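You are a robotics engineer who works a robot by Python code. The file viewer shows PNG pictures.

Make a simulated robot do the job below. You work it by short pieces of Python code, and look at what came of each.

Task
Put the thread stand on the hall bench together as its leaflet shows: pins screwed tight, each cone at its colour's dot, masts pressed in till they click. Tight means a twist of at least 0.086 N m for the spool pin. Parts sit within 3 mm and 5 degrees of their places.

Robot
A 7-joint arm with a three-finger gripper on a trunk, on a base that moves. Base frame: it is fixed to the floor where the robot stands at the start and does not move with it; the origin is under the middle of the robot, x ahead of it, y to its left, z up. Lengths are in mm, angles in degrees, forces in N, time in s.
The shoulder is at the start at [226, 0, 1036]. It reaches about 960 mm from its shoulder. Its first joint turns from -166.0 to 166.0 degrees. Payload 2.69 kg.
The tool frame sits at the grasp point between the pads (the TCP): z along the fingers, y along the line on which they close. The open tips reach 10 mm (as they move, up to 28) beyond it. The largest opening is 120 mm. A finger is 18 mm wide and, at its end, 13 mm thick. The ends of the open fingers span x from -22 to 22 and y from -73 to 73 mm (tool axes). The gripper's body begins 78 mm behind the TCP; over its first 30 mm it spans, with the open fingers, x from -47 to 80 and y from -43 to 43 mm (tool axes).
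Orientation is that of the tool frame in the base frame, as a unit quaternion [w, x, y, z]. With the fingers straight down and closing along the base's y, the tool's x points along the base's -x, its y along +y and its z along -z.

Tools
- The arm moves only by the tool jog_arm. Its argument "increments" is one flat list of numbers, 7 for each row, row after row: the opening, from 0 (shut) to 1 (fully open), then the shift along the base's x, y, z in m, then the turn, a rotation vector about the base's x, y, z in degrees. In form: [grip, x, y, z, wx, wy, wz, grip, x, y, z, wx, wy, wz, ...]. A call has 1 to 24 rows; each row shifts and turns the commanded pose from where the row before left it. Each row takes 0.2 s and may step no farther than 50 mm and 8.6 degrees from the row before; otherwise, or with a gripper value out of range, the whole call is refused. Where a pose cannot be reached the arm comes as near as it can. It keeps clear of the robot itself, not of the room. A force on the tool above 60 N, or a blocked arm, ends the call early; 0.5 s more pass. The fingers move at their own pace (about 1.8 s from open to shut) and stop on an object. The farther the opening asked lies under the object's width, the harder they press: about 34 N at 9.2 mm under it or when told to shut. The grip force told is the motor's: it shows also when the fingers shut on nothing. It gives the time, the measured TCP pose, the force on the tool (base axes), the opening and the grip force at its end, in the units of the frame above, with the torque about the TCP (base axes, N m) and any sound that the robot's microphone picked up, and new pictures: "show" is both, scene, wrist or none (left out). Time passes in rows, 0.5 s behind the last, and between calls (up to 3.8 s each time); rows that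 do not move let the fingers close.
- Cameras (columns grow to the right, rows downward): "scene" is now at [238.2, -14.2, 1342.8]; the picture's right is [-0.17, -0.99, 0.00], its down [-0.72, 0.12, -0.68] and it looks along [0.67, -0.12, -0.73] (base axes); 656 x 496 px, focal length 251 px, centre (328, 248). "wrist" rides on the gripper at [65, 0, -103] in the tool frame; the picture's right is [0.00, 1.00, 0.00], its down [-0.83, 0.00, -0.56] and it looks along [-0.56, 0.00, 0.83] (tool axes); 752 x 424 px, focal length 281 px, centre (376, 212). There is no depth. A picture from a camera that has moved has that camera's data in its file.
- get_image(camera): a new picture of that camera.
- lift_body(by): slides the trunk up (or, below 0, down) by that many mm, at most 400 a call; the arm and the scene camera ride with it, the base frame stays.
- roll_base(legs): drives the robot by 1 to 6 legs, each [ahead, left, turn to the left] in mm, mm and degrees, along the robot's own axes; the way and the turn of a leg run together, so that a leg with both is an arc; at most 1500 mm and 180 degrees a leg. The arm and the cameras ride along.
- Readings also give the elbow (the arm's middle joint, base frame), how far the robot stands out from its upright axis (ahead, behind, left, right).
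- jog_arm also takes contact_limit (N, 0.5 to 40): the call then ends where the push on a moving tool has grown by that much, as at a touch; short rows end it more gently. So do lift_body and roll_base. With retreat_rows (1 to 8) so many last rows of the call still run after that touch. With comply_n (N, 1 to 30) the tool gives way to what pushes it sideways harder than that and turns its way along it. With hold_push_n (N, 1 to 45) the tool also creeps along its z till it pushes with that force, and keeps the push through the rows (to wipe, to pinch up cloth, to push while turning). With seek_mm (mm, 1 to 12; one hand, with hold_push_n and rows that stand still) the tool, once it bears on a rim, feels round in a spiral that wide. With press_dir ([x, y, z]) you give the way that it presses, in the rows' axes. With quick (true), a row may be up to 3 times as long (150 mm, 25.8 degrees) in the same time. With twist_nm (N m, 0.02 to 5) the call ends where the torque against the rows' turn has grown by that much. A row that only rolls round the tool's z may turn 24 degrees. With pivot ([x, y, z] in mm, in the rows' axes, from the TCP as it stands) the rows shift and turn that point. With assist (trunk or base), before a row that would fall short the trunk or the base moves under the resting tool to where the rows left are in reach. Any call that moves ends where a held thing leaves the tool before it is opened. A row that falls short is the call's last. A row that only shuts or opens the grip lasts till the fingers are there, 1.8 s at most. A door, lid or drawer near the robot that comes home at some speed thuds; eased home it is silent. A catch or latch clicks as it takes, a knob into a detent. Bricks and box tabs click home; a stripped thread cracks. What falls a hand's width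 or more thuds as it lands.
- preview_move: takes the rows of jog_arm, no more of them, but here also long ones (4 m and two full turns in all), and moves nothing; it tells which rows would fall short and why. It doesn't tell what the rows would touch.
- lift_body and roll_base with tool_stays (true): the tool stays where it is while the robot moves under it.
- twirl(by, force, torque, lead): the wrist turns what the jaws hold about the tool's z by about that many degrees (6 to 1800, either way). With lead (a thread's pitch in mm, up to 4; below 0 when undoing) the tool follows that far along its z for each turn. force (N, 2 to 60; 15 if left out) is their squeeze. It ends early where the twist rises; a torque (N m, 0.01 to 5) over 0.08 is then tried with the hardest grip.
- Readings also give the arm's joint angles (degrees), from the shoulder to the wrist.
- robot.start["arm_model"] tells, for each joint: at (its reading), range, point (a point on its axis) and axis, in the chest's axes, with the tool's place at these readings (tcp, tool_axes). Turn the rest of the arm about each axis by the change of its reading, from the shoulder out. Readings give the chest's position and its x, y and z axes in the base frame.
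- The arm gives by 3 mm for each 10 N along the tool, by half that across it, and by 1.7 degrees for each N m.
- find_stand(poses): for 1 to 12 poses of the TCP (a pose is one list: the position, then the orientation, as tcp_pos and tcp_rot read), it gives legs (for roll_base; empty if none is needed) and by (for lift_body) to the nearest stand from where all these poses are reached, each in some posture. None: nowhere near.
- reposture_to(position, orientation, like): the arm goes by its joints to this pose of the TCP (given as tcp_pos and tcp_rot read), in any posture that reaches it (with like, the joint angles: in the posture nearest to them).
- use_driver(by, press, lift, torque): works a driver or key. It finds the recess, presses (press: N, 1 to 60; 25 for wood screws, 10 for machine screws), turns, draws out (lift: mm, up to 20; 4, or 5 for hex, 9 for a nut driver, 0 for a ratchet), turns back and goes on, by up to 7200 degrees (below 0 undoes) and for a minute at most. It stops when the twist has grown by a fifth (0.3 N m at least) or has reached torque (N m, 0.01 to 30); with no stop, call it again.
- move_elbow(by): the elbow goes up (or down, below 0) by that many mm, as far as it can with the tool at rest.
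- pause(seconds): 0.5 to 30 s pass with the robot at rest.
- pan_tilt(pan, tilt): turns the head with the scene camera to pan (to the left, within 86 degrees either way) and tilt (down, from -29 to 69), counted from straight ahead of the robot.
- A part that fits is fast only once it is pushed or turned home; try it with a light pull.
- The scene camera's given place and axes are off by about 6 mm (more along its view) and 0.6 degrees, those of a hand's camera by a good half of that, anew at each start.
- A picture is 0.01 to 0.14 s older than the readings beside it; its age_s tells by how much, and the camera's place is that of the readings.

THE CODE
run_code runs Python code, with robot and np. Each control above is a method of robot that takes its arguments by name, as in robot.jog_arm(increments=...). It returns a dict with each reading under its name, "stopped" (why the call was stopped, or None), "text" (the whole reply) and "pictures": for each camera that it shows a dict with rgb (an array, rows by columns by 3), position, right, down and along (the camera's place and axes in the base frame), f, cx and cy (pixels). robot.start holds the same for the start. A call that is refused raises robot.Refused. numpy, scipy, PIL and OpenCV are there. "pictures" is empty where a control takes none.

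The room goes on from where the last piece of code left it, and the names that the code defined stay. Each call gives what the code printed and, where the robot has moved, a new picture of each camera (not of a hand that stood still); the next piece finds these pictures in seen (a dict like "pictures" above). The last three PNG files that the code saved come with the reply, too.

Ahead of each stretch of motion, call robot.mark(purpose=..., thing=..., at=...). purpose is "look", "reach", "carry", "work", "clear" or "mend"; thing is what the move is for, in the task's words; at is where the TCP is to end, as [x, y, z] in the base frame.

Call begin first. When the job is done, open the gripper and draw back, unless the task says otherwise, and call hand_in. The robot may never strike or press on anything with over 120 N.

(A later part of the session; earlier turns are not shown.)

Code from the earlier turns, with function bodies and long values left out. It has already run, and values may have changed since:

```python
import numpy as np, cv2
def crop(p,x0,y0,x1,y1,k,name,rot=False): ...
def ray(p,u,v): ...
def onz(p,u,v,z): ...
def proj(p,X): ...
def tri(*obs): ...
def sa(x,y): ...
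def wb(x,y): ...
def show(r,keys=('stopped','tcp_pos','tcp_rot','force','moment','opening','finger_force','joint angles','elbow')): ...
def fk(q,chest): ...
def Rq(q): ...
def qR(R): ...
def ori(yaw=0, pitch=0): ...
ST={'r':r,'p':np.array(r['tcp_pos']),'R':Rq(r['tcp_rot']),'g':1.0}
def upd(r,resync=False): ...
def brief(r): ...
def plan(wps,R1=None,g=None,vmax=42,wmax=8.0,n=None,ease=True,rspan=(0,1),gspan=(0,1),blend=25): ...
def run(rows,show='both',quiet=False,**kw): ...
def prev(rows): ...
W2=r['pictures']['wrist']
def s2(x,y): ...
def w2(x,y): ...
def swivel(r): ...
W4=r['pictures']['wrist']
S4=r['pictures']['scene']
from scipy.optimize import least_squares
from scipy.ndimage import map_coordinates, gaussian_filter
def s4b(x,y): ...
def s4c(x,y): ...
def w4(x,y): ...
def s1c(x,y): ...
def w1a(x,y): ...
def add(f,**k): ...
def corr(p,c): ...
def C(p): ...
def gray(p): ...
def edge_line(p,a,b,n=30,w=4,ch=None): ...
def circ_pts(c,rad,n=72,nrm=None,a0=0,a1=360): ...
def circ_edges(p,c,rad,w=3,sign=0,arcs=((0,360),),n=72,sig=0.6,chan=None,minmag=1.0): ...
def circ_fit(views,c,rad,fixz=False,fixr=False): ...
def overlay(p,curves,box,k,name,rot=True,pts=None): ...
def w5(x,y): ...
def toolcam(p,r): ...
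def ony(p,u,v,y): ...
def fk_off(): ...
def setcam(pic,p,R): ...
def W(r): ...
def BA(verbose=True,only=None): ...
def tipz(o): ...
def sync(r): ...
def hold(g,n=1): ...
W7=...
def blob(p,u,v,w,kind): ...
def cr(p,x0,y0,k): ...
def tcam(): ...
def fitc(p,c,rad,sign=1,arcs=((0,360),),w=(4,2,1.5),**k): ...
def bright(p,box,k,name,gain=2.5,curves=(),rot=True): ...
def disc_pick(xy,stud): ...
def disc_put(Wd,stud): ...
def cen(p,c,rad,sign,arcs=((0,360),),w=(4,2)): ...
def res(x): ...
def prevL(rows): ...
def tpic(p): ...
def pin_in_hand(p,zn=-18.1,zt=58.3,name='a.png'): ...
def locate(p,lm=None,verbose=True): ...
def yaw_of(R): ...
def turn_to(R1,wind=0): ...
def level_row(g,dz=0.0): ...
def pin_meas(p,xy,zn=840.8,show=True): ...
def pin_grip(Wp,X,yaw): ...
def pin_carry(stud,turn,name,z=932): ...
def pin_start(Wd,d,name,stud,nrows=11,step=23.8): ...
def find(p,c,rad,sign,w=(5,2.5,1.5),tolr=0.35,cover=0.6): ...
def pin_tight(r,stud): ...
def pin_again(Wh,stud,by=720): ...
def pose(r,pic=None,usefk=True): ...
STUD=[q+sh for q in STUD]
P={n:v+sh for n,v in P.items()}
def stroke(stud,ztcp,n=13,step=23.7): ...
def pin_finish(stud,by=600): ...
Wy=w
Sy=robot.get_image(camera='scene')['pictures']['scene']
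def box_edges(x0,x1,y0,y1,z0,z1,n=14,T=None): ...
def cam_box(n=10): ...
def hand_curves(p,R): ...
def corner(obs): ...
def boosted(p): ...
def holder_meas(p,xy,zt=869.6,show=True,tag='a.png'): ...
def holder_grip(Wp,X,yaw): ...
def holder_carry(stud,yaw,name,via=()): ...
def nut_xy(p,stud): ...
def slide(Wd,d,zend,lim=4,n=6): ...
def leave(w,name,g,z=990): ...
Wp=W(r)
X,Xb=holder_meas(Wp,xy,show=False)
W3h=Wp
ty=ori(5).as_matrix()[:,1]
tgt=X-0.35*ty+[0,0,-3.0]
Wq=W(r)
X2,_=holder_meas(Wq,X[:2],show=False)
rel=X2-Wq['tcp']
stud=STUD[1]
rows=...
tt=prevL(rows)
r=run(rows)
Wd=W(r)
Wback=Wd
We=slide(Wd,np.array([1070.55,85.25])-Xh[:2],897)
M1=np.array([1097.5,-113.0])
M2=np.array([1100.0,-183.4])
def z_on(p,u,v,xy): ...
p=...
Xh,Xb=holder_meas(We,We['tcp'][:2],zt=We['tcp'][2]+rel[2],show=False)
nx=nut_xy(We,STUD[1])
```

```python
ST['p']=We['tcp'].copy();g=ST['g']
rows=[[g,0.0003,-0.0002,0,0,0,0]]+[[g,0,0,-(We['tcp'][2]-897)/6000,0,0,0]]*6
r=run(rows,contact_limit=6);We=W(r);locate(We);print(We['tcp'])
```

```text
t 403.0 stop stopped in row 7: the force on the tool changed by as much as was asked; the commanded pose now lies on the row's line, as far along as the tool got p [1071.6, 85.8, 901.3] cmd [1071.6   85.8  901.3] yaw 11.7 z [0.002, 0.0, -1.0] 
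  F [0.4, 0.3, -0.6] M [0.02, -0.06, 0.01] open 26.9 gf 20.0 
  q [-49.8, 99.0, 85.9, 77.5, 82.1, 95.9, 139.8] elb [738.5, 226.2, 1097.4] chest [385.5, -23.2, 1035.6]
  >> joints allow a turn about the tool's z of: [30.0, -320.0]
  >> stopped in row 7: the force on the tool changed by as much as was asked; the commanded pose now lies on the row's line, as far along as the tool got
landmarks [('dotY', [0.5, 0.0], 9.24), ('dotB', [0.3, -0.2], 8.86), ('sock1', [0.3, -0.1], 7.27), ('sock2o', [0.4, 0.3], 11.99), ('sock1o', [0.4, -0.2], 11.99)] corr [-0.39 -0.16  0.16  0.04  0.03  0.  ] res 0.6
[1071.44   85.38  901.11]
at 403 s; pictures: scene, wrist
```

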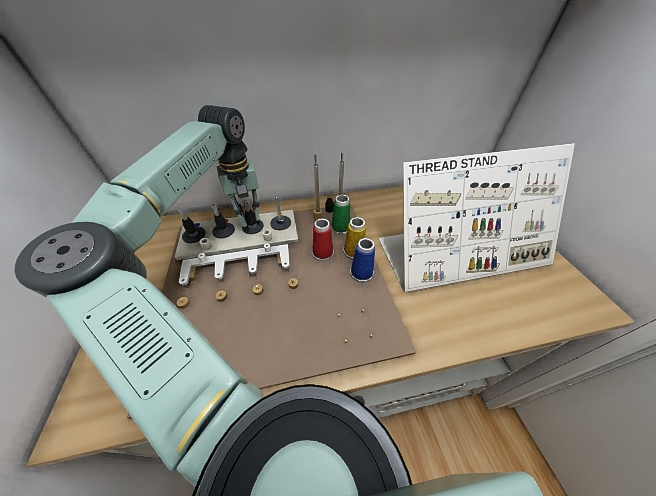

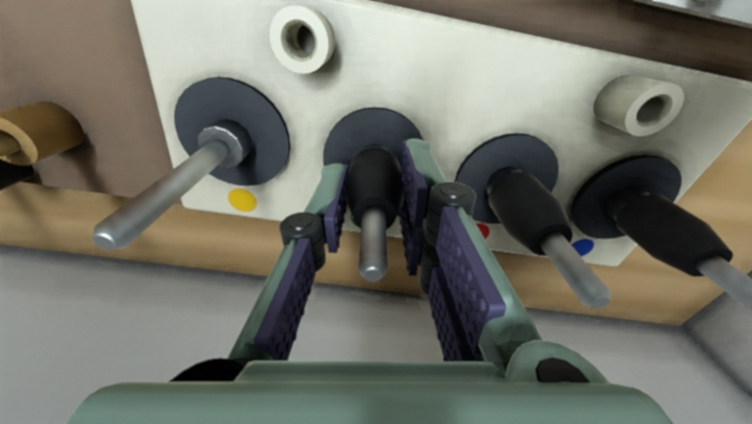

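```python
# hole/ring points picked by eye, cast on the holder's top plane
pts=[onz(C(Wback),x/7,50+y/7,869.6) for x,y in((578,665),(560,618),(530,708),(470,685),(420,643))]
pts7=[onz(C(W7),60+x/6,130+y/6,869.6) for x,y in((510,960),(530,925),(575,1008),(535,993))]
pts3=[onz(C(W3h),x/4,170+y/4,869.6) for x,y in((1008,375),(1018,402))]
A=np.array(pts+pts7+pts3)[:,:2]
f=least_squares(lambda c:np.linalg.norm(A-c,axis=1)-9.3,[1130,-154]);H4=f.x;print('h4',H4,f.fun)
# mast shafts from their side edges
def shaft_obs(p,m,zs):
    g=gaussian_filter(gray(p),0.7);pc=C(p);out=[]
    for z in zs:
        X=np.r_[m,z];d=X-pc['position'];n=np.array([-d[1],d[0],0]);n/=np.linalg.norm(n)
        ts=np.arange(-11,11,.1);U=proj(pc,X+ts[:,None]*n)
        if (U<2).any() or (U[:,0]>750).any() or (U[:,1]>380).any(): continue
        v=map_coordinates(g,[U[:,1]-.5,U[:,0]-.5],order=3);dv=np.abs(np.gradient(v))
        a=ts[ts<-2.5][np.argmax(dv[ts<-2.5])];b=ts[ts>2.5][np.argmax(dv[ts>2.5])]
        out.append((z,round((a+b)/2,2),round(b-a,2),np.round(n[:2],2).tolist()))
    return out
for nm,p in(('W7',W7),('Wy',Wy),('W3h',W3h),('Wback',Wback)):
    for k,m in(('m1',M1),('m2',M2)): print(nm,k,shaft_obs(p,m,(890,910,930,950)))
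```

```text
h4 [1129.13 -153.25] [ 0.15  0.18  0.57 -0.23 -0.74  0.89  0.23 -0.2   1.21 -0.63 -0.2 ]
W7 m1 [(890, np.float64(-0.4), np.float64(12.0), [0.66, 0.75]), (910, np.float64(0.45), np.float64(12.9), [0.66, 0.75]), (930, np.float64(-0.05), np.float64(11.9), [0.66, 0.75])]
W7 m2 [(890, np.float64(-0.15), np.float64(11.7), [0.81, 0.58]), (910, np.float64(-0.2), np.float64(11.4), [0.81, 0.58])]
Wy m1 [(890, np.float64(-0.15), np.float64(13.9), [0.81, 0.59]), (910, np.float64(0.55), np.float64(12.3), [0.81, 0.59])]
Wy m2 [(890, np.float64(0.45), np.float64(11.7), [0.9, 0.43])]
W3h m1 [(890, np.float64(1.45), np.float64(12.5), [0.21, 0.98]), (910, np.float64(0.95), np.float64(13.5), [0.21, 0.98]), (930, np.float64(-0.2), np.float64(9.8), [0.21, 0.98]), (950, np.float64(-0.35), np.float64(7.3), [0.21, 0.98])]
W3h m2 [(890, np.float64(1.7), np.float64(11.8), [0.62, 0.78]), (910, np.float64(1.65), np.float64(11.7), [0.62, 0.78]), (930, np.float64(1.65), np.float64(11.9), [0.62, 0.78]), (950, np.float64(1.65), np.float64(11.9), [0.62, 0.78])]
Wback m1 [(890, np.float64(-0.05), np.float64(12.9), [0.89, 0.46]), (910, np.float64(0.15), np.float64(12.3), [0.89, 0.46]), (930, np.float64(-0.2), np.float64(11.8), [0.89, 0.46])]
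Wback m2 []
at 403 s; pictures: none, as the robot has not moved
```

```python
M1=np.array([1097.6,-112.2]);M2=np.array([1100.3,-182.3]);H4=np.array([1129.3,-153.2])
def hand_boxes(o):
    h=o/2
    return {'f2':(-22,22,h,h+15,-10,31.5),'k2':(-24,24,h+1,h+21,-28,-8),'p2':(-22,22,h+2,max(40,h+18),-85,-18),
            'f1':(-9,9,-h-15,-h,-10,31.5),'k1':(-11,11,-h-21,-h-1,-28,-8),'p1':(-10,10,-max(40,h+18),-h-2,-85,-18),
            'body':(-26,26,-43,43,-138,-80),'collar':(-32,32,-22,22,-143,-128),'collar2':(-38,38,-12,12,-143,-128),'brk':(30,65,-7,7,-150,-110),'cam':(55,92,-13,13,-130,-92),'dark':(-53,-26,-17,17,-130,-92)}
def clear(p,R,o,obst,detail=False):
    out={}
    for nm,(pts,rad) in obst.items():
        Q=R.inv().apply(pts-p)
        for k,b in hand_boxes(o).items():
            lo=np.array(b[0::2]);hi=np.array(b[1::2]);e=np.maximum(lo-Q,Q-hi)
            d=np.linalg.norm(np.maximum(e,0),axis=1)+np.minimum(e.max(1),0)-rad;out[nm+'-'+k]=d.min()
        for k,(rr,z0,z1) in {'flange':(33,-168,-138),'wrist':(46,-280,-168)}.items():
            e=np.stack([np.linalg.norm(Q[:,:2],axis=1)-rr,np.maximum(z0-Q[:,2],Q[:,2]-z1)],1)
            out[nm+'-'+k]=(np.linalg.norm(np.maximum(e,0),axis=1)+np.minimum(e.max(1),0)-rad).min()
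    w=p+R.apply([0,0,-235]);out['wall']=1219-0.031*(w[1]+155)-w[0]-55
    return dict(sorted(out.items(),key=lambda t:t[1])[:5]) if detail else min(out.values())
def rod(xy,z0,z1,rad):
    z=np.arange(z0,z1+.1,2.);return np.c_[np.tile(xy,(len(z),1)),z],np.full(len(z),rad)
def mast(xy,zs=1009):
    a,b=rod(xy,830,zs,6),rod(xy,zs,zs+28,3);return np.vstack([a[0],b[0]]),np.r_[a[1],b[1]]
OB={'m1':mast(M1),'m2':mast(M2),'s1':rod(M1,830,843,14.2),'s2':rod(M2,830,843,14.2),'grn':rod([1038,-173],830,918,23)}
best=[]
for th in(3,4,5,6,7):
    for yw in(-6,-4,-2,0,2,4):
        for off in(0,1,2):
            R=ori(yw,-th);g=np.r_[H4,845.];p=g-R.apply([off,0,21.5])
            best.append((clear(p,R,36,OB),th,yw,off))
best.sort(reverse=True);print(best[:6])
_,th,yw,off=best[0];R4=ori(yw,-th);G4=np.r_[H4,845.]-R4.apply([off,0,21.5]);print(G4,{k:round(v,1) for k,v in clear(G4,R4,36,OB,True).items()})
for z in(880,910,940,970,1000):
    for dx in(0,3,6):
        p=G4+[dx,0,z-G4[2]];print(z,dx,{k:round(float(v),1) for k,v in list(clear(p,R4,36,OB,True).items())[:3]})
for y in(-60,-80,-100,-120,-140):
    p=np.array([G4[0]+4,y,975]);print(y,{k:round(float(v),1) for k,v in list(clear(p,R4,36,OB,True).items())[:3]})
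```

```text
[(np.float64(1.6115659740528745), 4, -6, 2), (np.float64(1.4848765598600835), 5, -6, 2), (np.float64(1.3544993915348638), 6, -6, 2), (np.float64(1.210531473622563), 7, -6, 2), (np.float64(0.7825499790227965), 3, -4, 2), (np.float64(0.7638602197356921), 4, -4, 2)]
[1132.78 -153.57  866.31] {'s1-f2': np.float64(1.6), 'm2-body': np.float64(2.9), 'm2-wrist': np.float64(3.1), 's2-f1': np.float64(3.9), 'm2-collar': np.float64(5.8)}
880 0 {'m2-body': 2.9, 's1-f2': 3.6, 's2-f1': 5.3}
880 3 {'m2-body': 5.9, 's1-f2': 6.1, 'm2-collar': 8.0}
880 6 {'s1-f2': 8.8, 'm2-body': 8.9, 'wall': 8.9}
910 0 {'m2-body': 2.9, 'm2-collar': 9.2, 'm1-f2': 9.8}
910 3 {'m2-body': 5.9, 'm2-collar': 11.2, 'wall': 11.9}
910 6 {'m2-body': 8.9, 'wall': 8.9, 'm2-collar': 13.5}
940 0 {'m2-body': 6.0, 'm1-f2': 9.8, 'm1-k2': 9.9}
940 3 {'m2-body': 8.9, 'wall': 11.9, 'm1-f2': 12.6}
940 6 {'wall': 8.9, 'm2-body': 11.9, 'm1-f2': 15.5}
970 0 {'m1-f2': 9.8, 'm1-k2': 9.9, 'm2-f1': 12.1}
970 3 {'wall': 11.9, 'm1-f2': 12.6, 'm1-k2': 12.9}
970 6 {'wall': 8.9, 'm1-f2': 15.5, 'm1-k2': 15.9}
1000 0 {'m1-f2': 9.8, 'm1-k2': 10.0, 'm2-f1': 12.1}
1000 3 {'wall': 11.9, 'm1-f2': 12.6, 'm1-k2': 13.0}
1000 6 {'wall': 8.9, 'm1-f2': 15.5, 'm1-k2': 16.0}
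-60 {'wall': 8.0, 'm1-k1': 22.7, 'm1-p1': 23.5}
-80 {'wall': 8.6, 'm1-f1': 18.6, 'm1-k1': 19.2}
-100 {'wall': 9.3, 'm1-f1': 20.6, 'm1-k1': 21.4}
-120 {'wall': 9.9, 'm1-f2': 15.2, 'm1-k2': 16.5}
-140 {'wall': 10.5, 'm1-f2': 11.7, 'm1-k2': 12.5}
at 403 s; pictures: none, as the robot has not moved
```

```python
R4=ori(-5,-5);G4=np.r_[H4,845.]-R4.apply([3,0,21.5])+[0,-0.5,0]
print(G4,{k:round(float(v),1) for k,v in clear(G4,R4,34,OB,True).items()})
leave(We,"third cone holder",35)
p=ST['p'].copy()
robot.mark(purpose="reach",thing="fourth cone holder",at=[float(v) for v in G4])
rows=plan([[p[0],p[1],995],[G4[0]+1,-50,985],[G4[0]+1,G4[1],970]],R1=R4,g=34/120,vmax=30,wmax=8.3,blend=25,rspan=(0.25,0.65))
t=prev(rows);print(len(rows),t);assert t=='every row is in reach',t
r=run(rows);Wp=W(r);Sp=r['pictures']['scene'];print(Wp['tcp'],r['stands out'][0]+r['robot x, y, heading'][0])
def scene_check(p,name,box=(230,0,560,330),k=4):
    overlay(p,[circ_pts(np.r_[m,z],6,12) for z in(856,900,950,1009) for m in(M1,M2)]+[circ_pts(np.r_[H4,869.6],9.3,24),circ_pts(np.r_[H4,869.6],5.2,12)],box,k,name,rot=False)
scene_check(Wp,'a.png');crop(Sp,280,70,400,240,7,'b.png')
```

```text
[1134.14 -154.12  866.16] {'s1-f2': 2.6, 's2-f1': 5.4, 'm2-body': 6.3, 'm2-wrist': 6.5, 'm2-collar': 7.9}
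14 every row is in reach
t 406.7 stop None p [1135.8, -155.0, 968.3] cmd [1135.14 -154.12  970.  ] yaw -4.9 z [-0.09, 0.01, -0.996] 
  F [0.2, 0.4, 0.0] M [0.0, 0.0, -0.05] open 34.2 gf 0.0 
  q [-7.8, 103.9, 88.2, 36.9, 80.8, 106.8, 154.3] elb [834.9, -12.0, 1125.4] chest [385.5, -23.1, 1035.7]
  >> joints allow a turn about the tool's z of: [10.0, -330.0]
[1135.83 -154.38  968.86] 1213.7
at 407 s; pictures: scene, wrist, a.png, b.png
```

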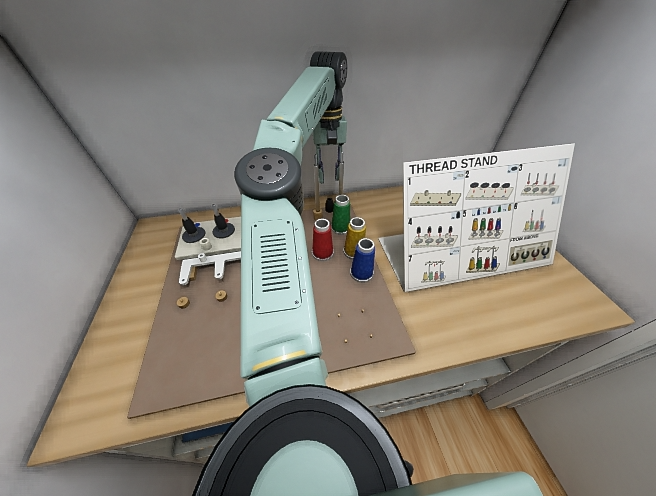

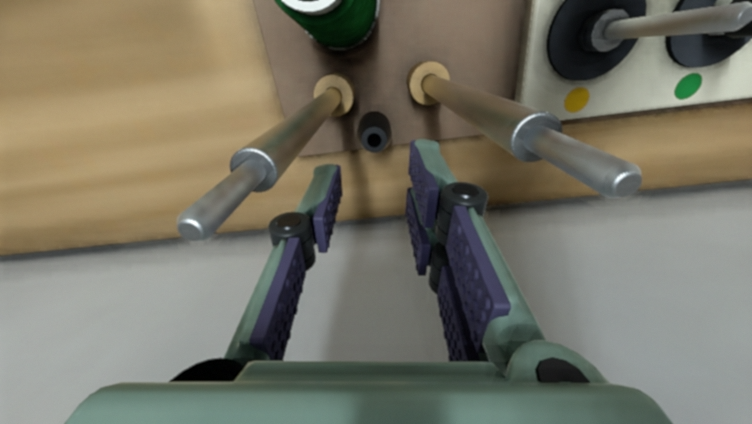

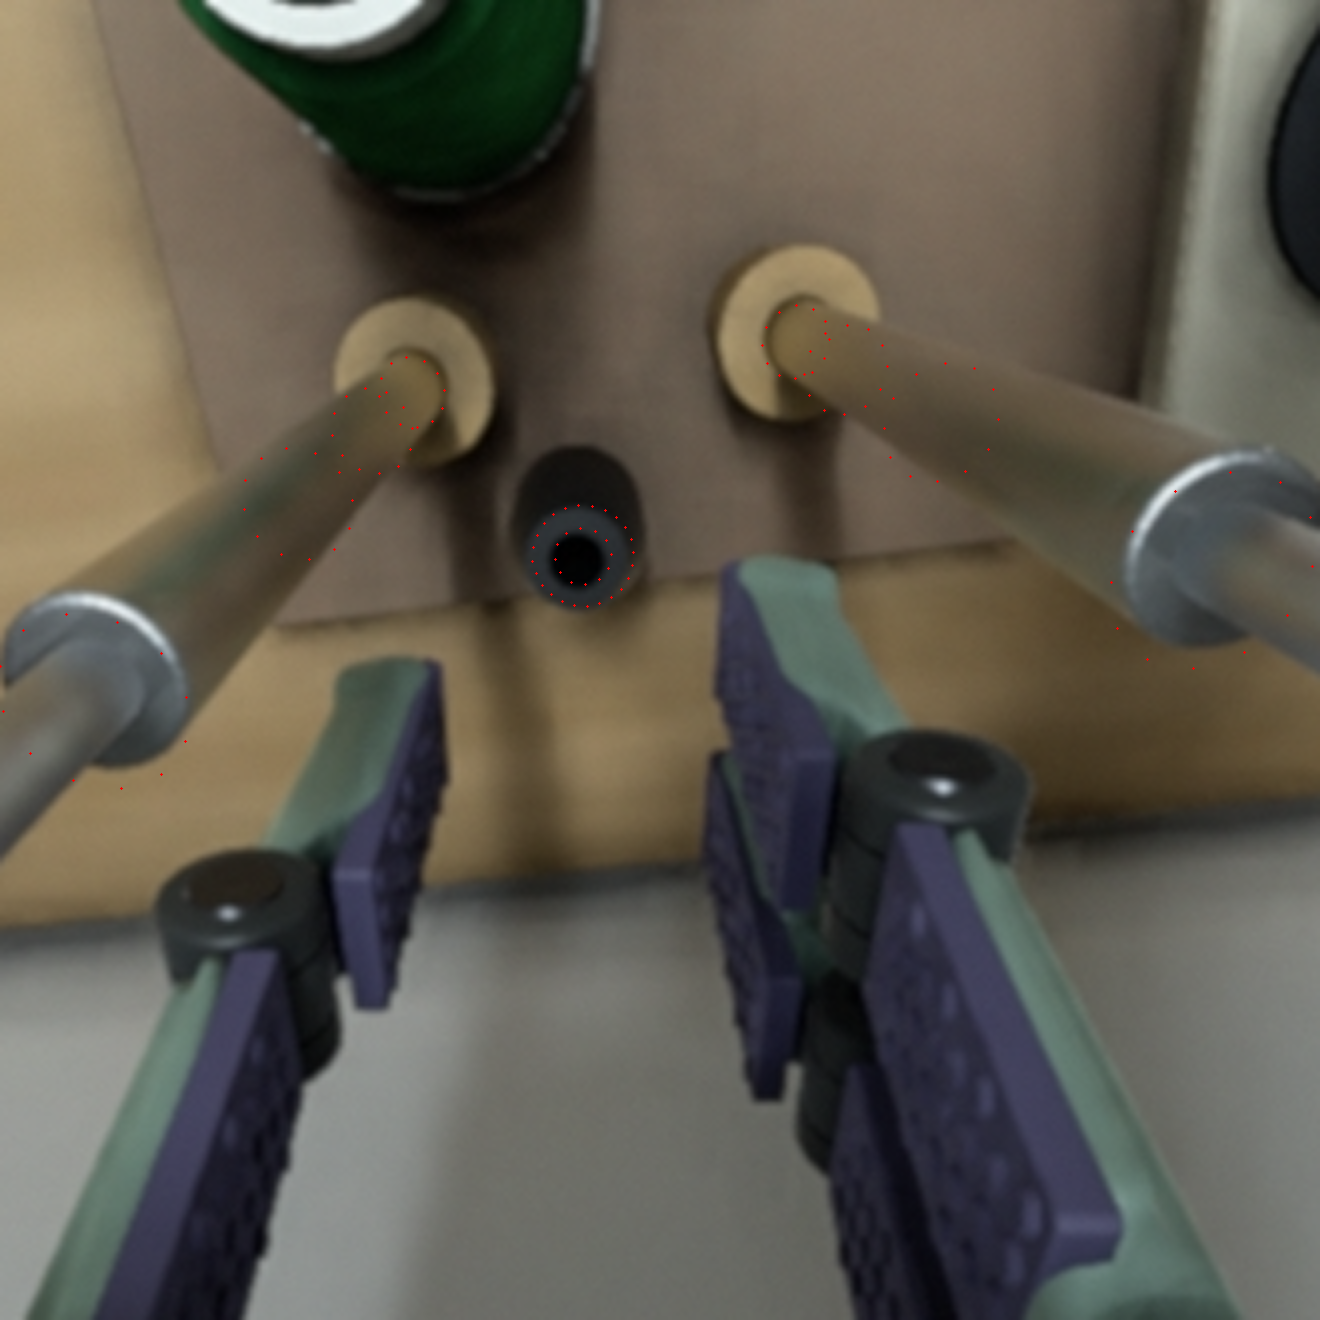

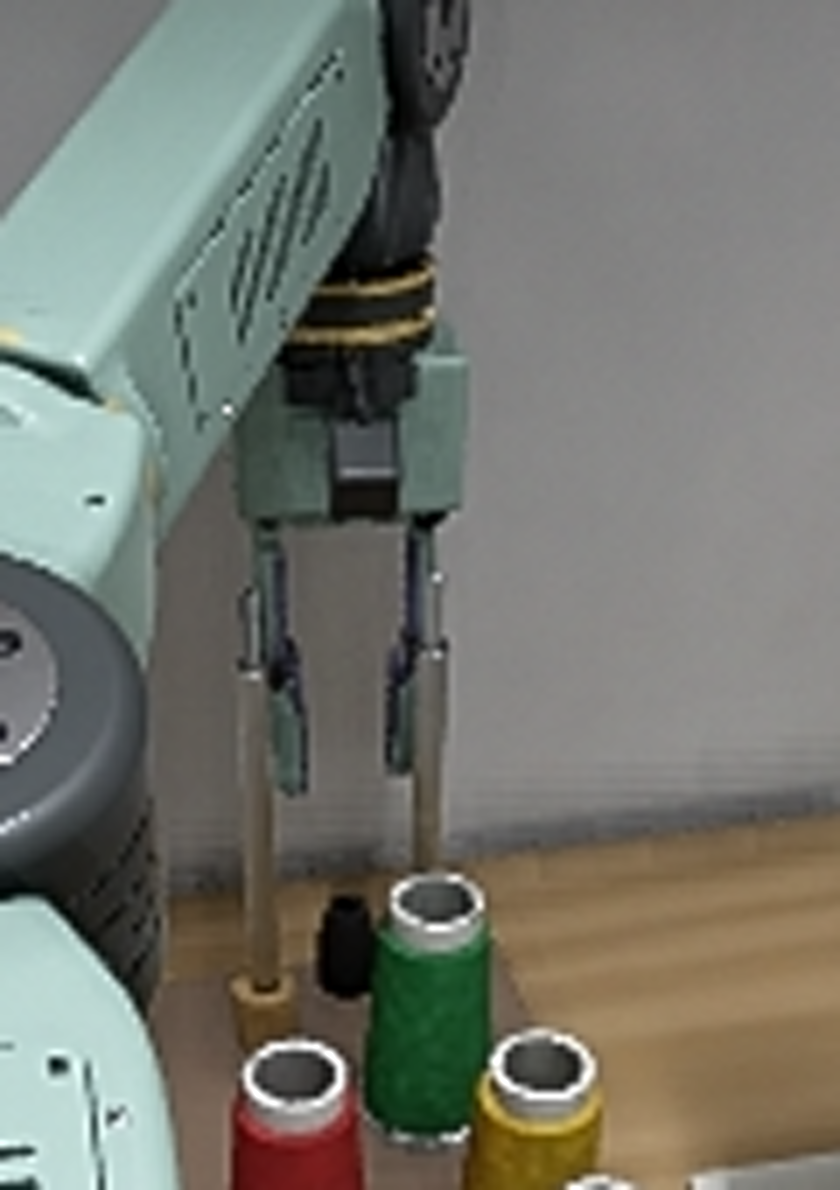

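```python
Wm=Wp
a=fitc(boosted(Wp),np.r_[H4,869.6],5.2,sign=1,fixz=True,w=(3,1.5));print(a[:3])
for nm,m in(('m1',M1),('m2',M2)):
    b=fitc(Wp,np.r_[m,856.2],14.2,sign=-1,fixz=True,w=(4,2),arcs=((130,330),) if nm=='m1' else((40,230),));print(nm,b[:3])
H4=a[0][:2];G4=np.r_[H4,845.]-R4.apply([2.5,0,21.5])+[0,-0.6,0];print(G4)
ST['p'],ST['R']=Wp['tcp'].copy(),Wp['R']
r=run(plan([[G4[0],G4[1],903]],R1=R4,n=5),contact_limit=3);Wp=W(r);print(Wp['tcp'],r['stands out'][0]+r['robot x, y, heading'][0])
a=fitc(boosted(Wp),np.r_[H4,869.6],5.2,sign=1,fixz=True,w=(4,1.5));print(a[:3])
crop(Wp,250,60,520,300,5,'a.png')
```

```text
(array([1130.09, -154.45,  869.6 ]), np.float64(4.6346591121236385), np.float64(0.08691174616606412))
m1 (array([1096.62, -111.68,  856.2 ]), np.float64(14.275456731361366), np.float64(0.014827982671077721))
m2 (array([1099.28, -181.81,  856.2 ]), np.float64(14.376224086749325), np.float64(0.09091602282307545))
[1134.44 -155.43  866.2 ]
t 409.7 stop None p [1134.6, -155.4, 902.9] cmd [1134.44 -155.43  903.  ] yaw -4.9 z [-0.09, 0.01, -0.996] 
  F [1.0, -0.4, 0.5] M [-0.01, 0.02, 0.01] open 34.2 gf 0.0 
  q [-11.7, 98.9, 89.1, 45.5, 81.8, 101.2, 150.4] elb [839.5, 13.2, 1091.1] chest [385.5, -23.1, 1035.6]
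  >> joints allow a turn about the tool's z of: [20.0, -320.0]
[1134.47 -155.22  903.69] 1212.7
(array([1130.17, -154.42,  869.6 ]), np.float64(5.05870228096547), np.float64(0.09717088135870311))
at 410 s; pictures: scene, wrist, a.png
```

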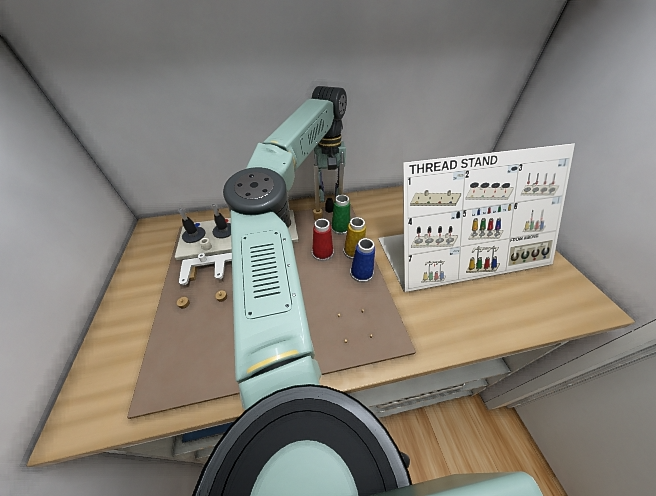

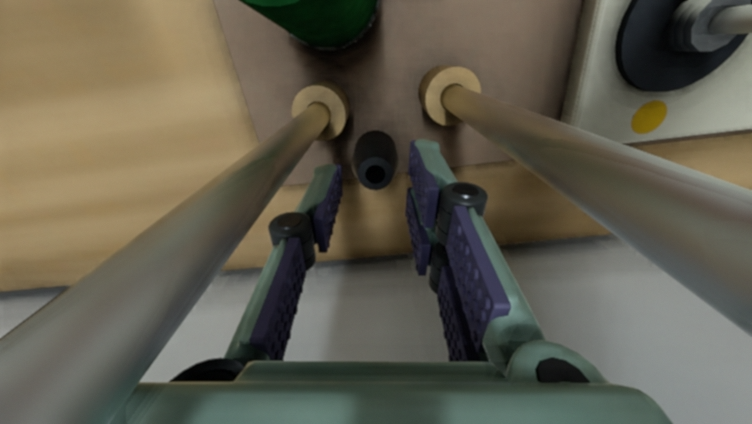

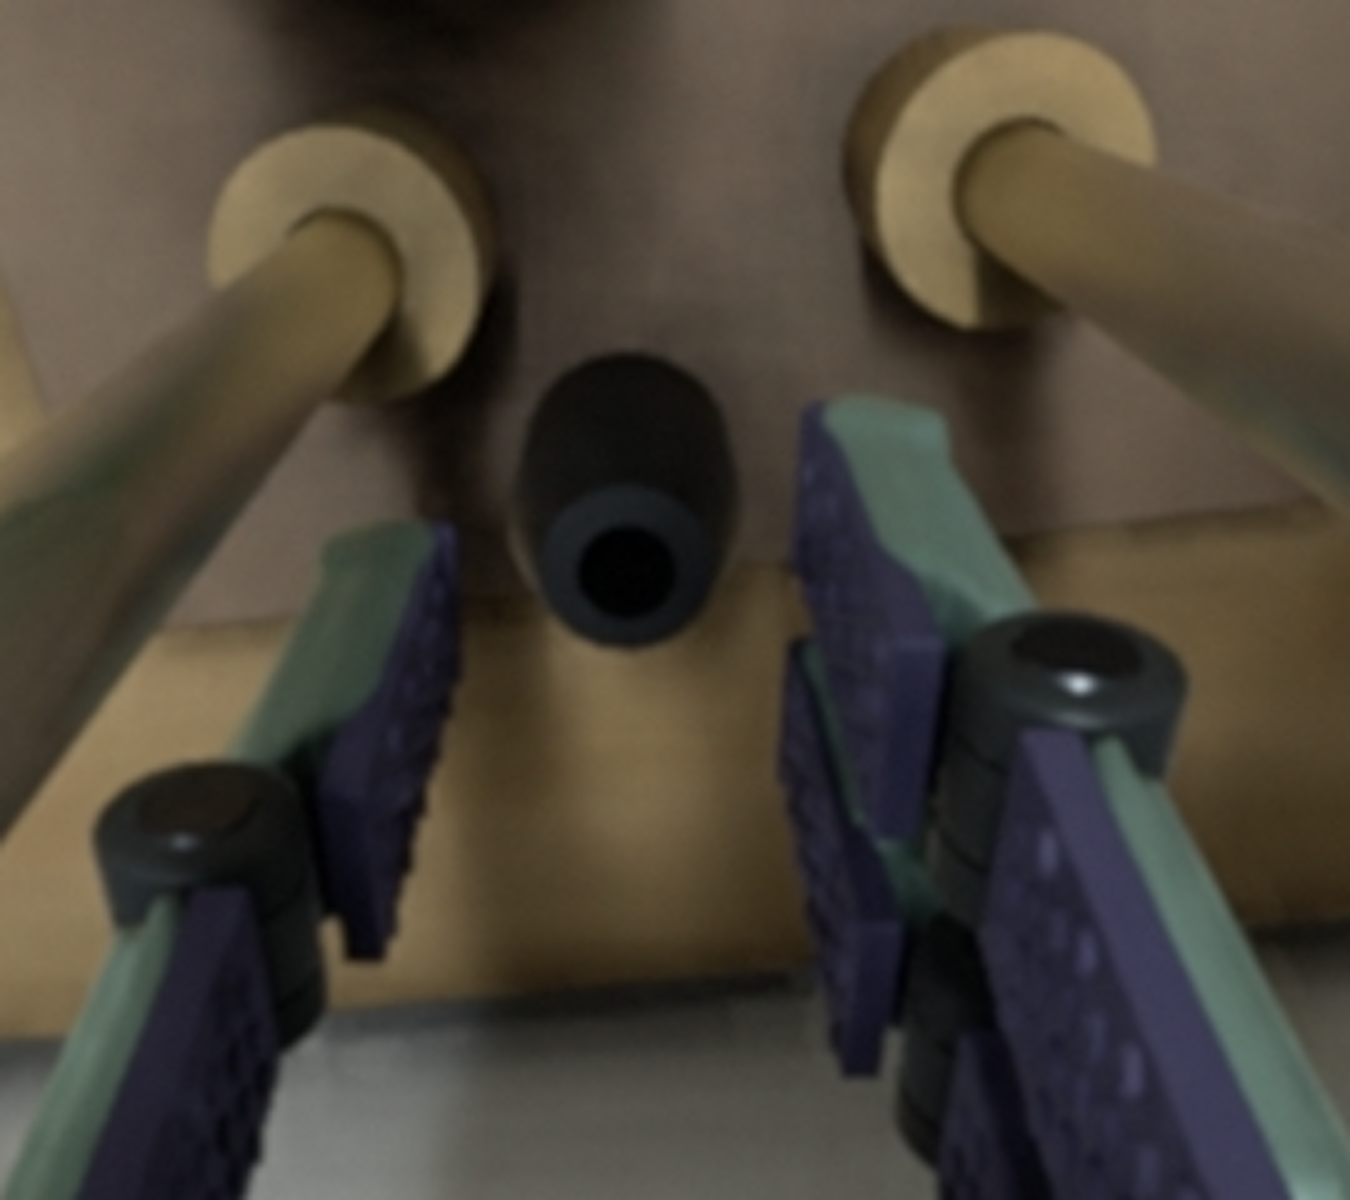

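```python
ST['p']=Wp['tcp'].copy()
r=run(plan([[1134.0,-155.1,867]],n=4),contact_limit=3);Wq=W(r);print(Wq['tcp'])
def tilted_holder(p,top0,show='a.png'):
    yw=yaw_of(p['R'])
    a=fitc(boosted(p),top0,5.2,sign=1,fixz=True,w=(5,3,1.5))
    b=fitc(p,np.r_[a[0][:2],top0[2]-42.5],13.3,sign=1,fixz=True,fixr=True,w=(5,2.5),arcs=((yw+130,yw+230),))
    print('top',a[:3],'foot',b[:3],'tilt',np.degrees((a[0]-b[0])[:2]/42.5))
    if show: bright(p,(335,110,415,270),6,show,2.2,[circ_pts(a[0],5.2,24),circ_pts(b[0],13.3,12,None,yw+100,yw+260)])
    return a[0],b[0]
t0,b0=tilted_holder(Wq,np.r_[H4,869.6],None)
if not r['stopped']:
    ST['p']=Wq['tcp'].copy()
    r=run([[20/120,0,0,0,0,0,0],[20/120,0,0,0,0,0,0]]);Wg=W(r)
    t1,b1=tilted_holder(Wg,t0)
```

```text
t 411.7 stop None p [1133.3, -155.5, 866.6] cmd [1134.  -155.1  867. ] yaw -4.9 z [-0.09, 0.008, -0.996] 
  F [-0.1, -0.2, -0.5] M [-0.01, 0.0, 0.0] open 34.2 gf 0.1 
  q [-12.9, 96.1, 90.1, 48.3, 82.8, 98.3, 149.2] elb [839.8, 24.3, 1076.1] chest [385.4, -23.2, 1035.7]
  >> joints allow a turn about the tool's z of: [20.0, -320.0]
[1133.14 -155.94  867.05]
top (array([1129.73, -154.6 ,  869.6 ]), np.float64(5.134254451090689), np.float64(0.2114297342223779)) foot (array([1129.58, -154.58,  827.1 ]), 13.3, np.float64(0.07617350013456145)) tilt [ 0.19 -0.02]
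t 412.8 stop None p [1133.3, -155.5, 866.5] cmd [1133.14 -155.94  867.05] yaw -4.9 z [-0.09, 0.008, -0.996] 
  F [0.2, -0.1, -0.2] M [0.02, 0.0, -0.01] open 27.2 gf 19.6 
  q [-12.9, 96.1, 90.1, 48.3, 82.8, 98.3, 149.2] elb [839.8, 24.3, 1076.1] chest [385.5, -23.2, 1035.7]
  >> mean force: [-0.16, -0.02, 0.14]
  >> joints allow a turn about the tool's z of: [20.0, -320.0]
top (array([1129.83, -155.1 ,  869.6 ]), np.float64(5.174652584287882), np.float64(0.11544049616125754)) foot (array([1129.62, -155.1 ,  827.1 ]), 13.3, np.float64(0.08449772004147128)) tilt [0.28 0.  ]
at 413 s; pictures: scene, wrist, a.png
```

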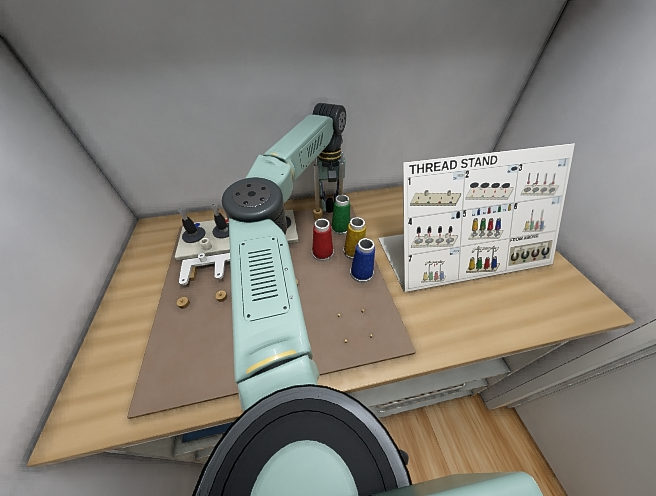

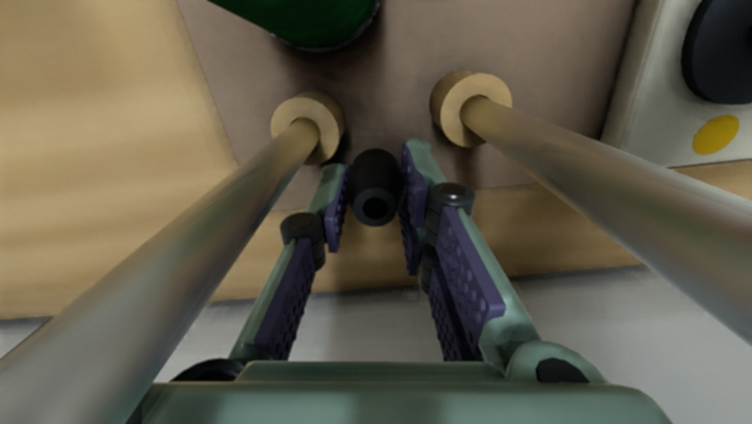

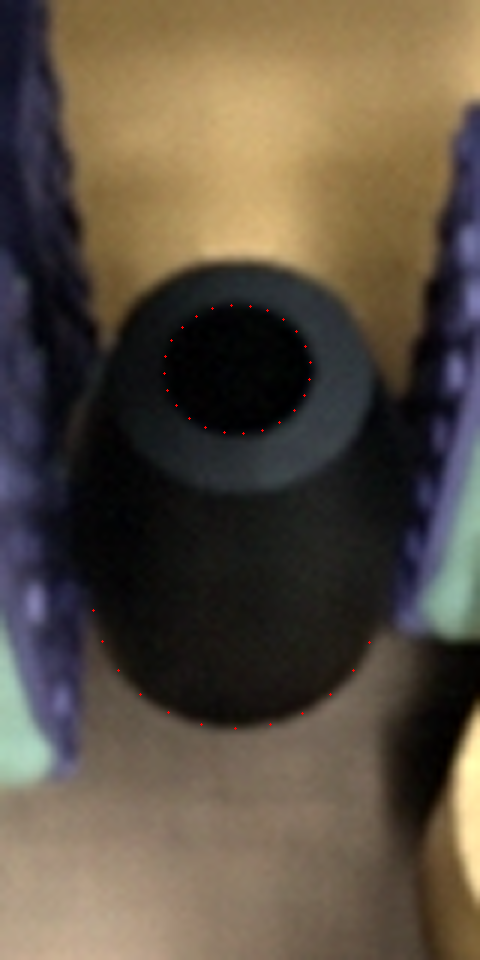

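```python
rel=t1-Wg['tcp'];ST['p']=Wg['tcp'].copy();p=ST['p'].copy();stud=STUD[0];t=stud[:2]-rel[:2]
robot.mark(purpose="carry",thing="fourth cone holder",at=[t[0],t[1],902])
rows=plan([[p[0]+1,p[1],978],[p[0]+1,-55,992],[t[0],t[1],1000],[t[0],t[1],986]],vmax=26,blend=14)
tt=prevL(rows);print(len(rows),tt);assert tt=='every row is in reach'
r=run(rows);Wd=W(r);locate(Wd);print(Wd['tcp'])
t2,b2=tilted_holder(Wd,Wd['tcp']+rel);nx=nut_xy(Wd,stud);print(stud,nx)
```

```text
14 every row is in reach
t 416.1 stop None p [1077.7, 2.3, 986.0] cmd [1077.29    2.78  986.  ] yaw -4.9 z [-0.09, 0.008, -0.996] 
  F [0.0, 0.0, -0.5] M [-0.02, 0.0, 0.01] open 27.2 gf 19.9 
  q [-36.8, 105.2, 82.5, 66.4, 76.4, 107.3, 152.5] elb [783.3, 154.2, 1135.3] chest [385.4, -23.1, 1035.7]
  >> joints allow a turn about the tool's z of: [20.0, -330.0]
landmarks [('dotG', [-0.0, -1.2], 8.97), ('dotR', [0.1, -1.4], 8.86), ('dotB', [0.3, -1.6], 8.87), ('sock2o', [0.2, -0.8], 12.04)] corr [-0.16  0.84  0.47  0.04 -0.01  0.08] res 0.3
[1076.89    3.67  986.63]
top (array([1073.58,    4.4 ,  989.24]), np.float64(5.068905729141082), np.float64(0.1090302163708669)) foot (array([1073.4 ,    4.01,  946.74]), 13.3, np.float64(0.18124569900896378)) tilt [0.25 0.52]
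[1073.95    3.6   843.7 ] (array([1073.58,    3.41,  862.1 ]), np.float64(11.25054666365523), np.float64(0.10440971554499592))
at 416 s; pictures: scene, wrist, a.png
```

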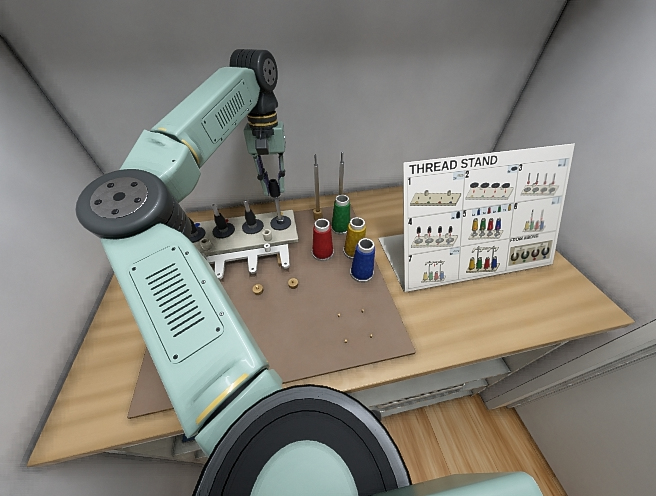

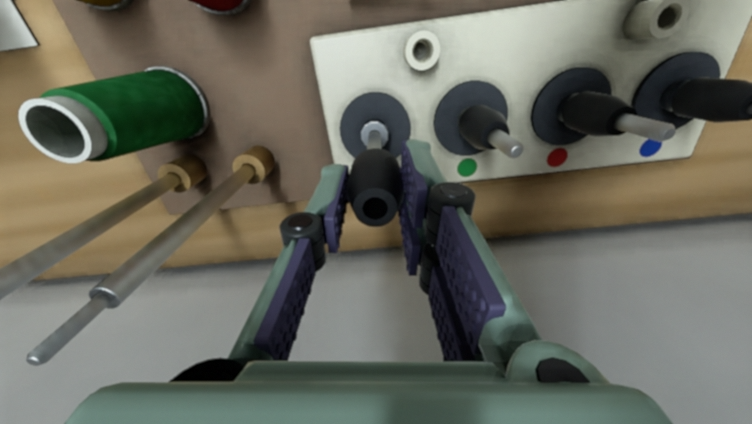

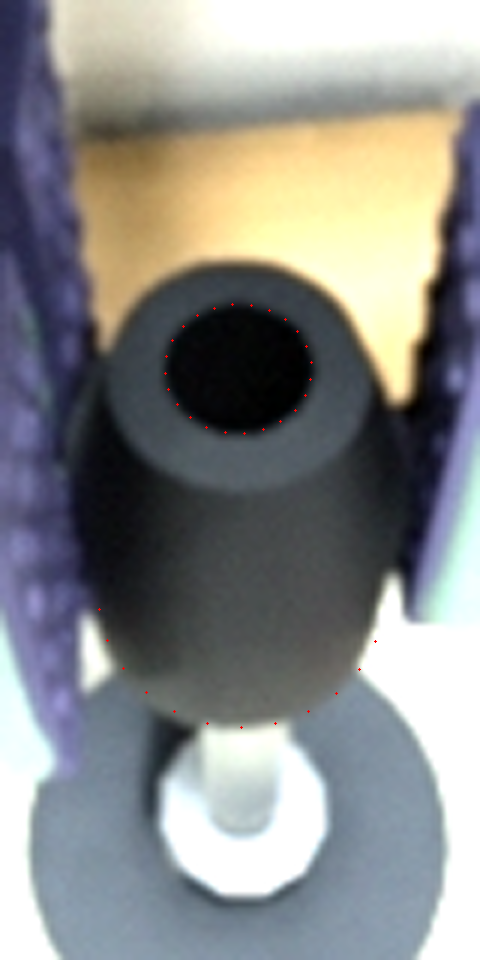

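```python
Wm2=Wd
We=slide(Wd,np.array([1073.7,3.45])-t2[:2],897,lim=6)
CONES={}
for n,pics in (('grn',(W3h,Wm2)),('red',(W4,W2)),('yel',(W2,)),('blu',(W2,W4))):
    views=[]
    for p in pics:
        try:
            a=fitc(p,np.r_[P[n][:2],935.5],17.5,sign=-1,fixz=True,w=(6,3,2));b=fitc(p,a[0],13.7,sign=1,fixz=True,w=(4,2));print(n,a[:3],b[:3]);views.append((p,b[3]))
        except Exception as e_: print(n,'-')
    if len(views)==2: print('  two views',circ_fit(views,b[0],b[1]))
```

```text
t 420.5 stop stopped in row 7: the force on the tool changed by as much as was asked; the commanded pose now lies on the row's line, as far along as the tool got p [1076.8, 2.6, 902.7] cmd [1076.8    2.6  902.7] yaw -4.9 z [-0.088, 0.008, -0.996] 
  F [-0.7, 0.7, 1.0] M [0.01, 0.02, 0.01] open 27.2 gf 19.7 
  q [-39.0, 98.8, 86.2, 72.6, 80.2, 100.6, 150.3] elb [783.8, 174.1, 1091.9] chest [385.4, -23.2, 1035.6]
  >> joints allow a turn about the tool's z of: [20.0, -330.0]
  >> stopped in row 7: the force on the tool changed by as much as was asked; the commanded pose now lies on the row's line, as far along as the tool got
landmarks [('dotG', [0.3, -0.5], 9.11), ('dotR', [0.3, -0.5], 9.02), ('sock2', [0.1, -0.0], 7.34), ('sock2o', [0.2, -0.2], 12.02)] corr [-0.1   0.2   0.13  0.02 -0.    0.12] res 0.6
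[1077.06    2.7   902.51]
grn (array([1040.52, -172.72,  935.5 ]), np.float64(17.922727739998827), np.float64(0.1095312319671001)) (array([1040.52, -172.75,  935.5 ]), np.float64(14.579838325412547), np.float64(0.1402071342467263))
grn (array([1039.84, -172.32,  935.5 ]), np.float64(17.874660877405532), np.float64(0.08440519329656745)) (array([1039.88, -172.4 ,  935.5 ]), np.float64(14.331516368845785), np.float64(0.13171337344555345))
  two views (array([1039.78, -171.63,  936.44]), np.float64(14.38091094321302), np.float64(0.14246796035936168))
red (array([ 950.53, -103.46,  935.5 ]), np.float64(18.33152212599351), np.float64(0.16541674268990375)) (array([ 950.51, -103.25,  935.5 ]), np.float64(14.087545005148648), np.float64(0.1558356649079058))
red (array([ 948.59, -103.84,  935.5 ]), np.float64(18.590781898373997), np.float64(0.18462467312034836)) (array([ 948.49, -103.85,  935.5 ]), np.float64(13.38981098782452), np.float64(0.15340727294185322))
  two views (array([ 950.83, -103.53,  935.16]), np.float64(14.123431406613694), np.float64(0.4393810457491507))
yel (array([ 938.78, -189.9 ,  935.5 ]), np.float64(18.612162416476245), np.float64(0.188415408419464)) (array([ 938.43, -190.01,  935.5 ]), np.float64(13.437905259120702), np.float64(0.151392166472403))
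blu (array([ 863.62, -191.2 ,  935.5 ]), np.float64(18.313292445267052), np.float64(0.1352164249817031)) (array([ 863.45, -191.17,  935.5 ]), np.float64(13.720376262676472), np.float64(0.120101003134769))
blu (array([ 864.76, -191.08,  935.5 ]), np.float64(18.116115987028298), np.float64(0.16405536506086119)) (array([ 864.81, -191.05,  935.5 ]), np.float64(14.271223963323331), np.float64(0.1831255061128464))
  two views (array([ 864.81, -191.31,  935.34]), np.float64(14.257260381756737), np.float64(0.32042035790938983))
at 420 s; pictures: scene, wrist
```

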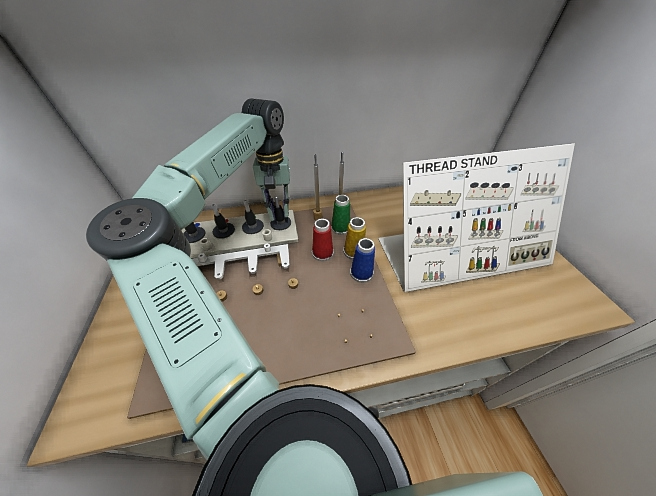

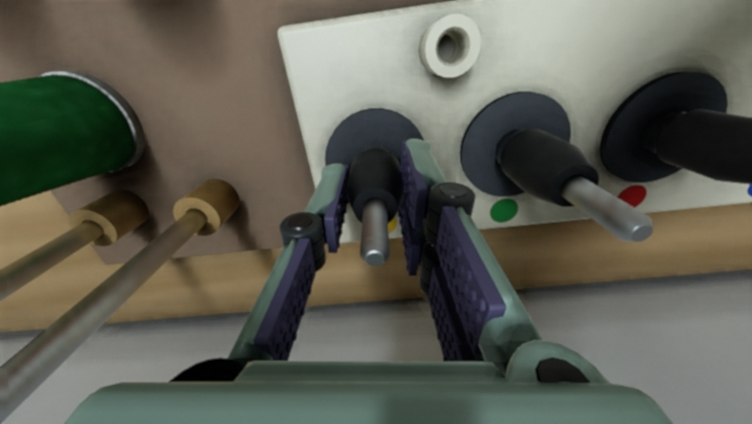

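```python
CONES={'blue':np.array([864.6,-191.3]),'red':np.array([950.3,-103.6]),'green':np.array([1040.1,-172.4]),'yellow':np.array([939.2,-190.0])}
ZC=935.8
def cone_meas(p,xy,zt=ZC,show='a.png'):
    a=fitc(p,np.r_[xy,zt],14.3,sign=1,fixz=True,w=(7,3,1.5))
    yw=yaw_of(p['R']);b=fitc(p,a[0],18,sign=-1,fixz=True,w=(3,1.5),arcs=((yw-80,yw+80),))
    print('bore',a[:3],'rim',b[:3],'rel',a[0]-p['tcp'])
    if show: overlay(p,[circ_pts(a[0],14.3,36),circ_pts(a[0],18,36),circ_pts(a[0]-[0,0,12],22.5,36),circ_pts(a[0]-[0,0,104],28.7,36)],(290,60,460,290),4,show)
    return a[0]
def cone_reach(name,yaw,first=1002):
    xy=CONES[name];p=ST['p'].copy()
    robot.mark(purpose="reach",thing=name+" cone",at=[xy[0],xy[1],930])
    rows=plan([[p[0],p[1],first],[xy[0],xy[1],first],[xy[0],xy[1],976]],R1=ori(yaw),g=62/120,vmax=44,wmax=8.3,blend=24,rspan=(0.25,0.9),gspan=(0.25,0.8))
    t=prev(rows);print(len(rows),t);assert t=='every row is in reach',t
    r=run(rows);Wp=W(r);return Wp,cone_meas(Wp,xy)
leave(We,"fourth cone holder",37)
Wp,X=cone_reach('blue',20)
```

```text
11 every row is in reach
t 423.7 stop None p [863.9, -192.3, 975.5] cmd [ 864.6 -191.3  976. ] yaw 19.6 z [0.005, -0.003, -1.0] 
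  F [0.0, -0.7, -0.2] M [0.01, 0.0, 0.02] open 62.1 gf 0.1 
  q [-37.6, 109.1, 74.5, 114.3, 66.4, 95.3, 80.0] elb [772.5, 155.5, 1163.4] chest [385.4, -23.1, 1036.0]
  >> joints allow a turn about the tool's z of: [90.0, -260.0]
bore (array([ 864.13, -191.66,  935.8 ]), np.float64(14.390299564339497), np.float64(0.09255727469203394)) rim (array([ 864.12, -191.54,  935.8 ]), np.float64(17.834383675054802), np.float64(0.006809411016126966)) rel [  0.08   0.48 -39.81]
at 424 s; pictures: scene, wrist, a.png
```

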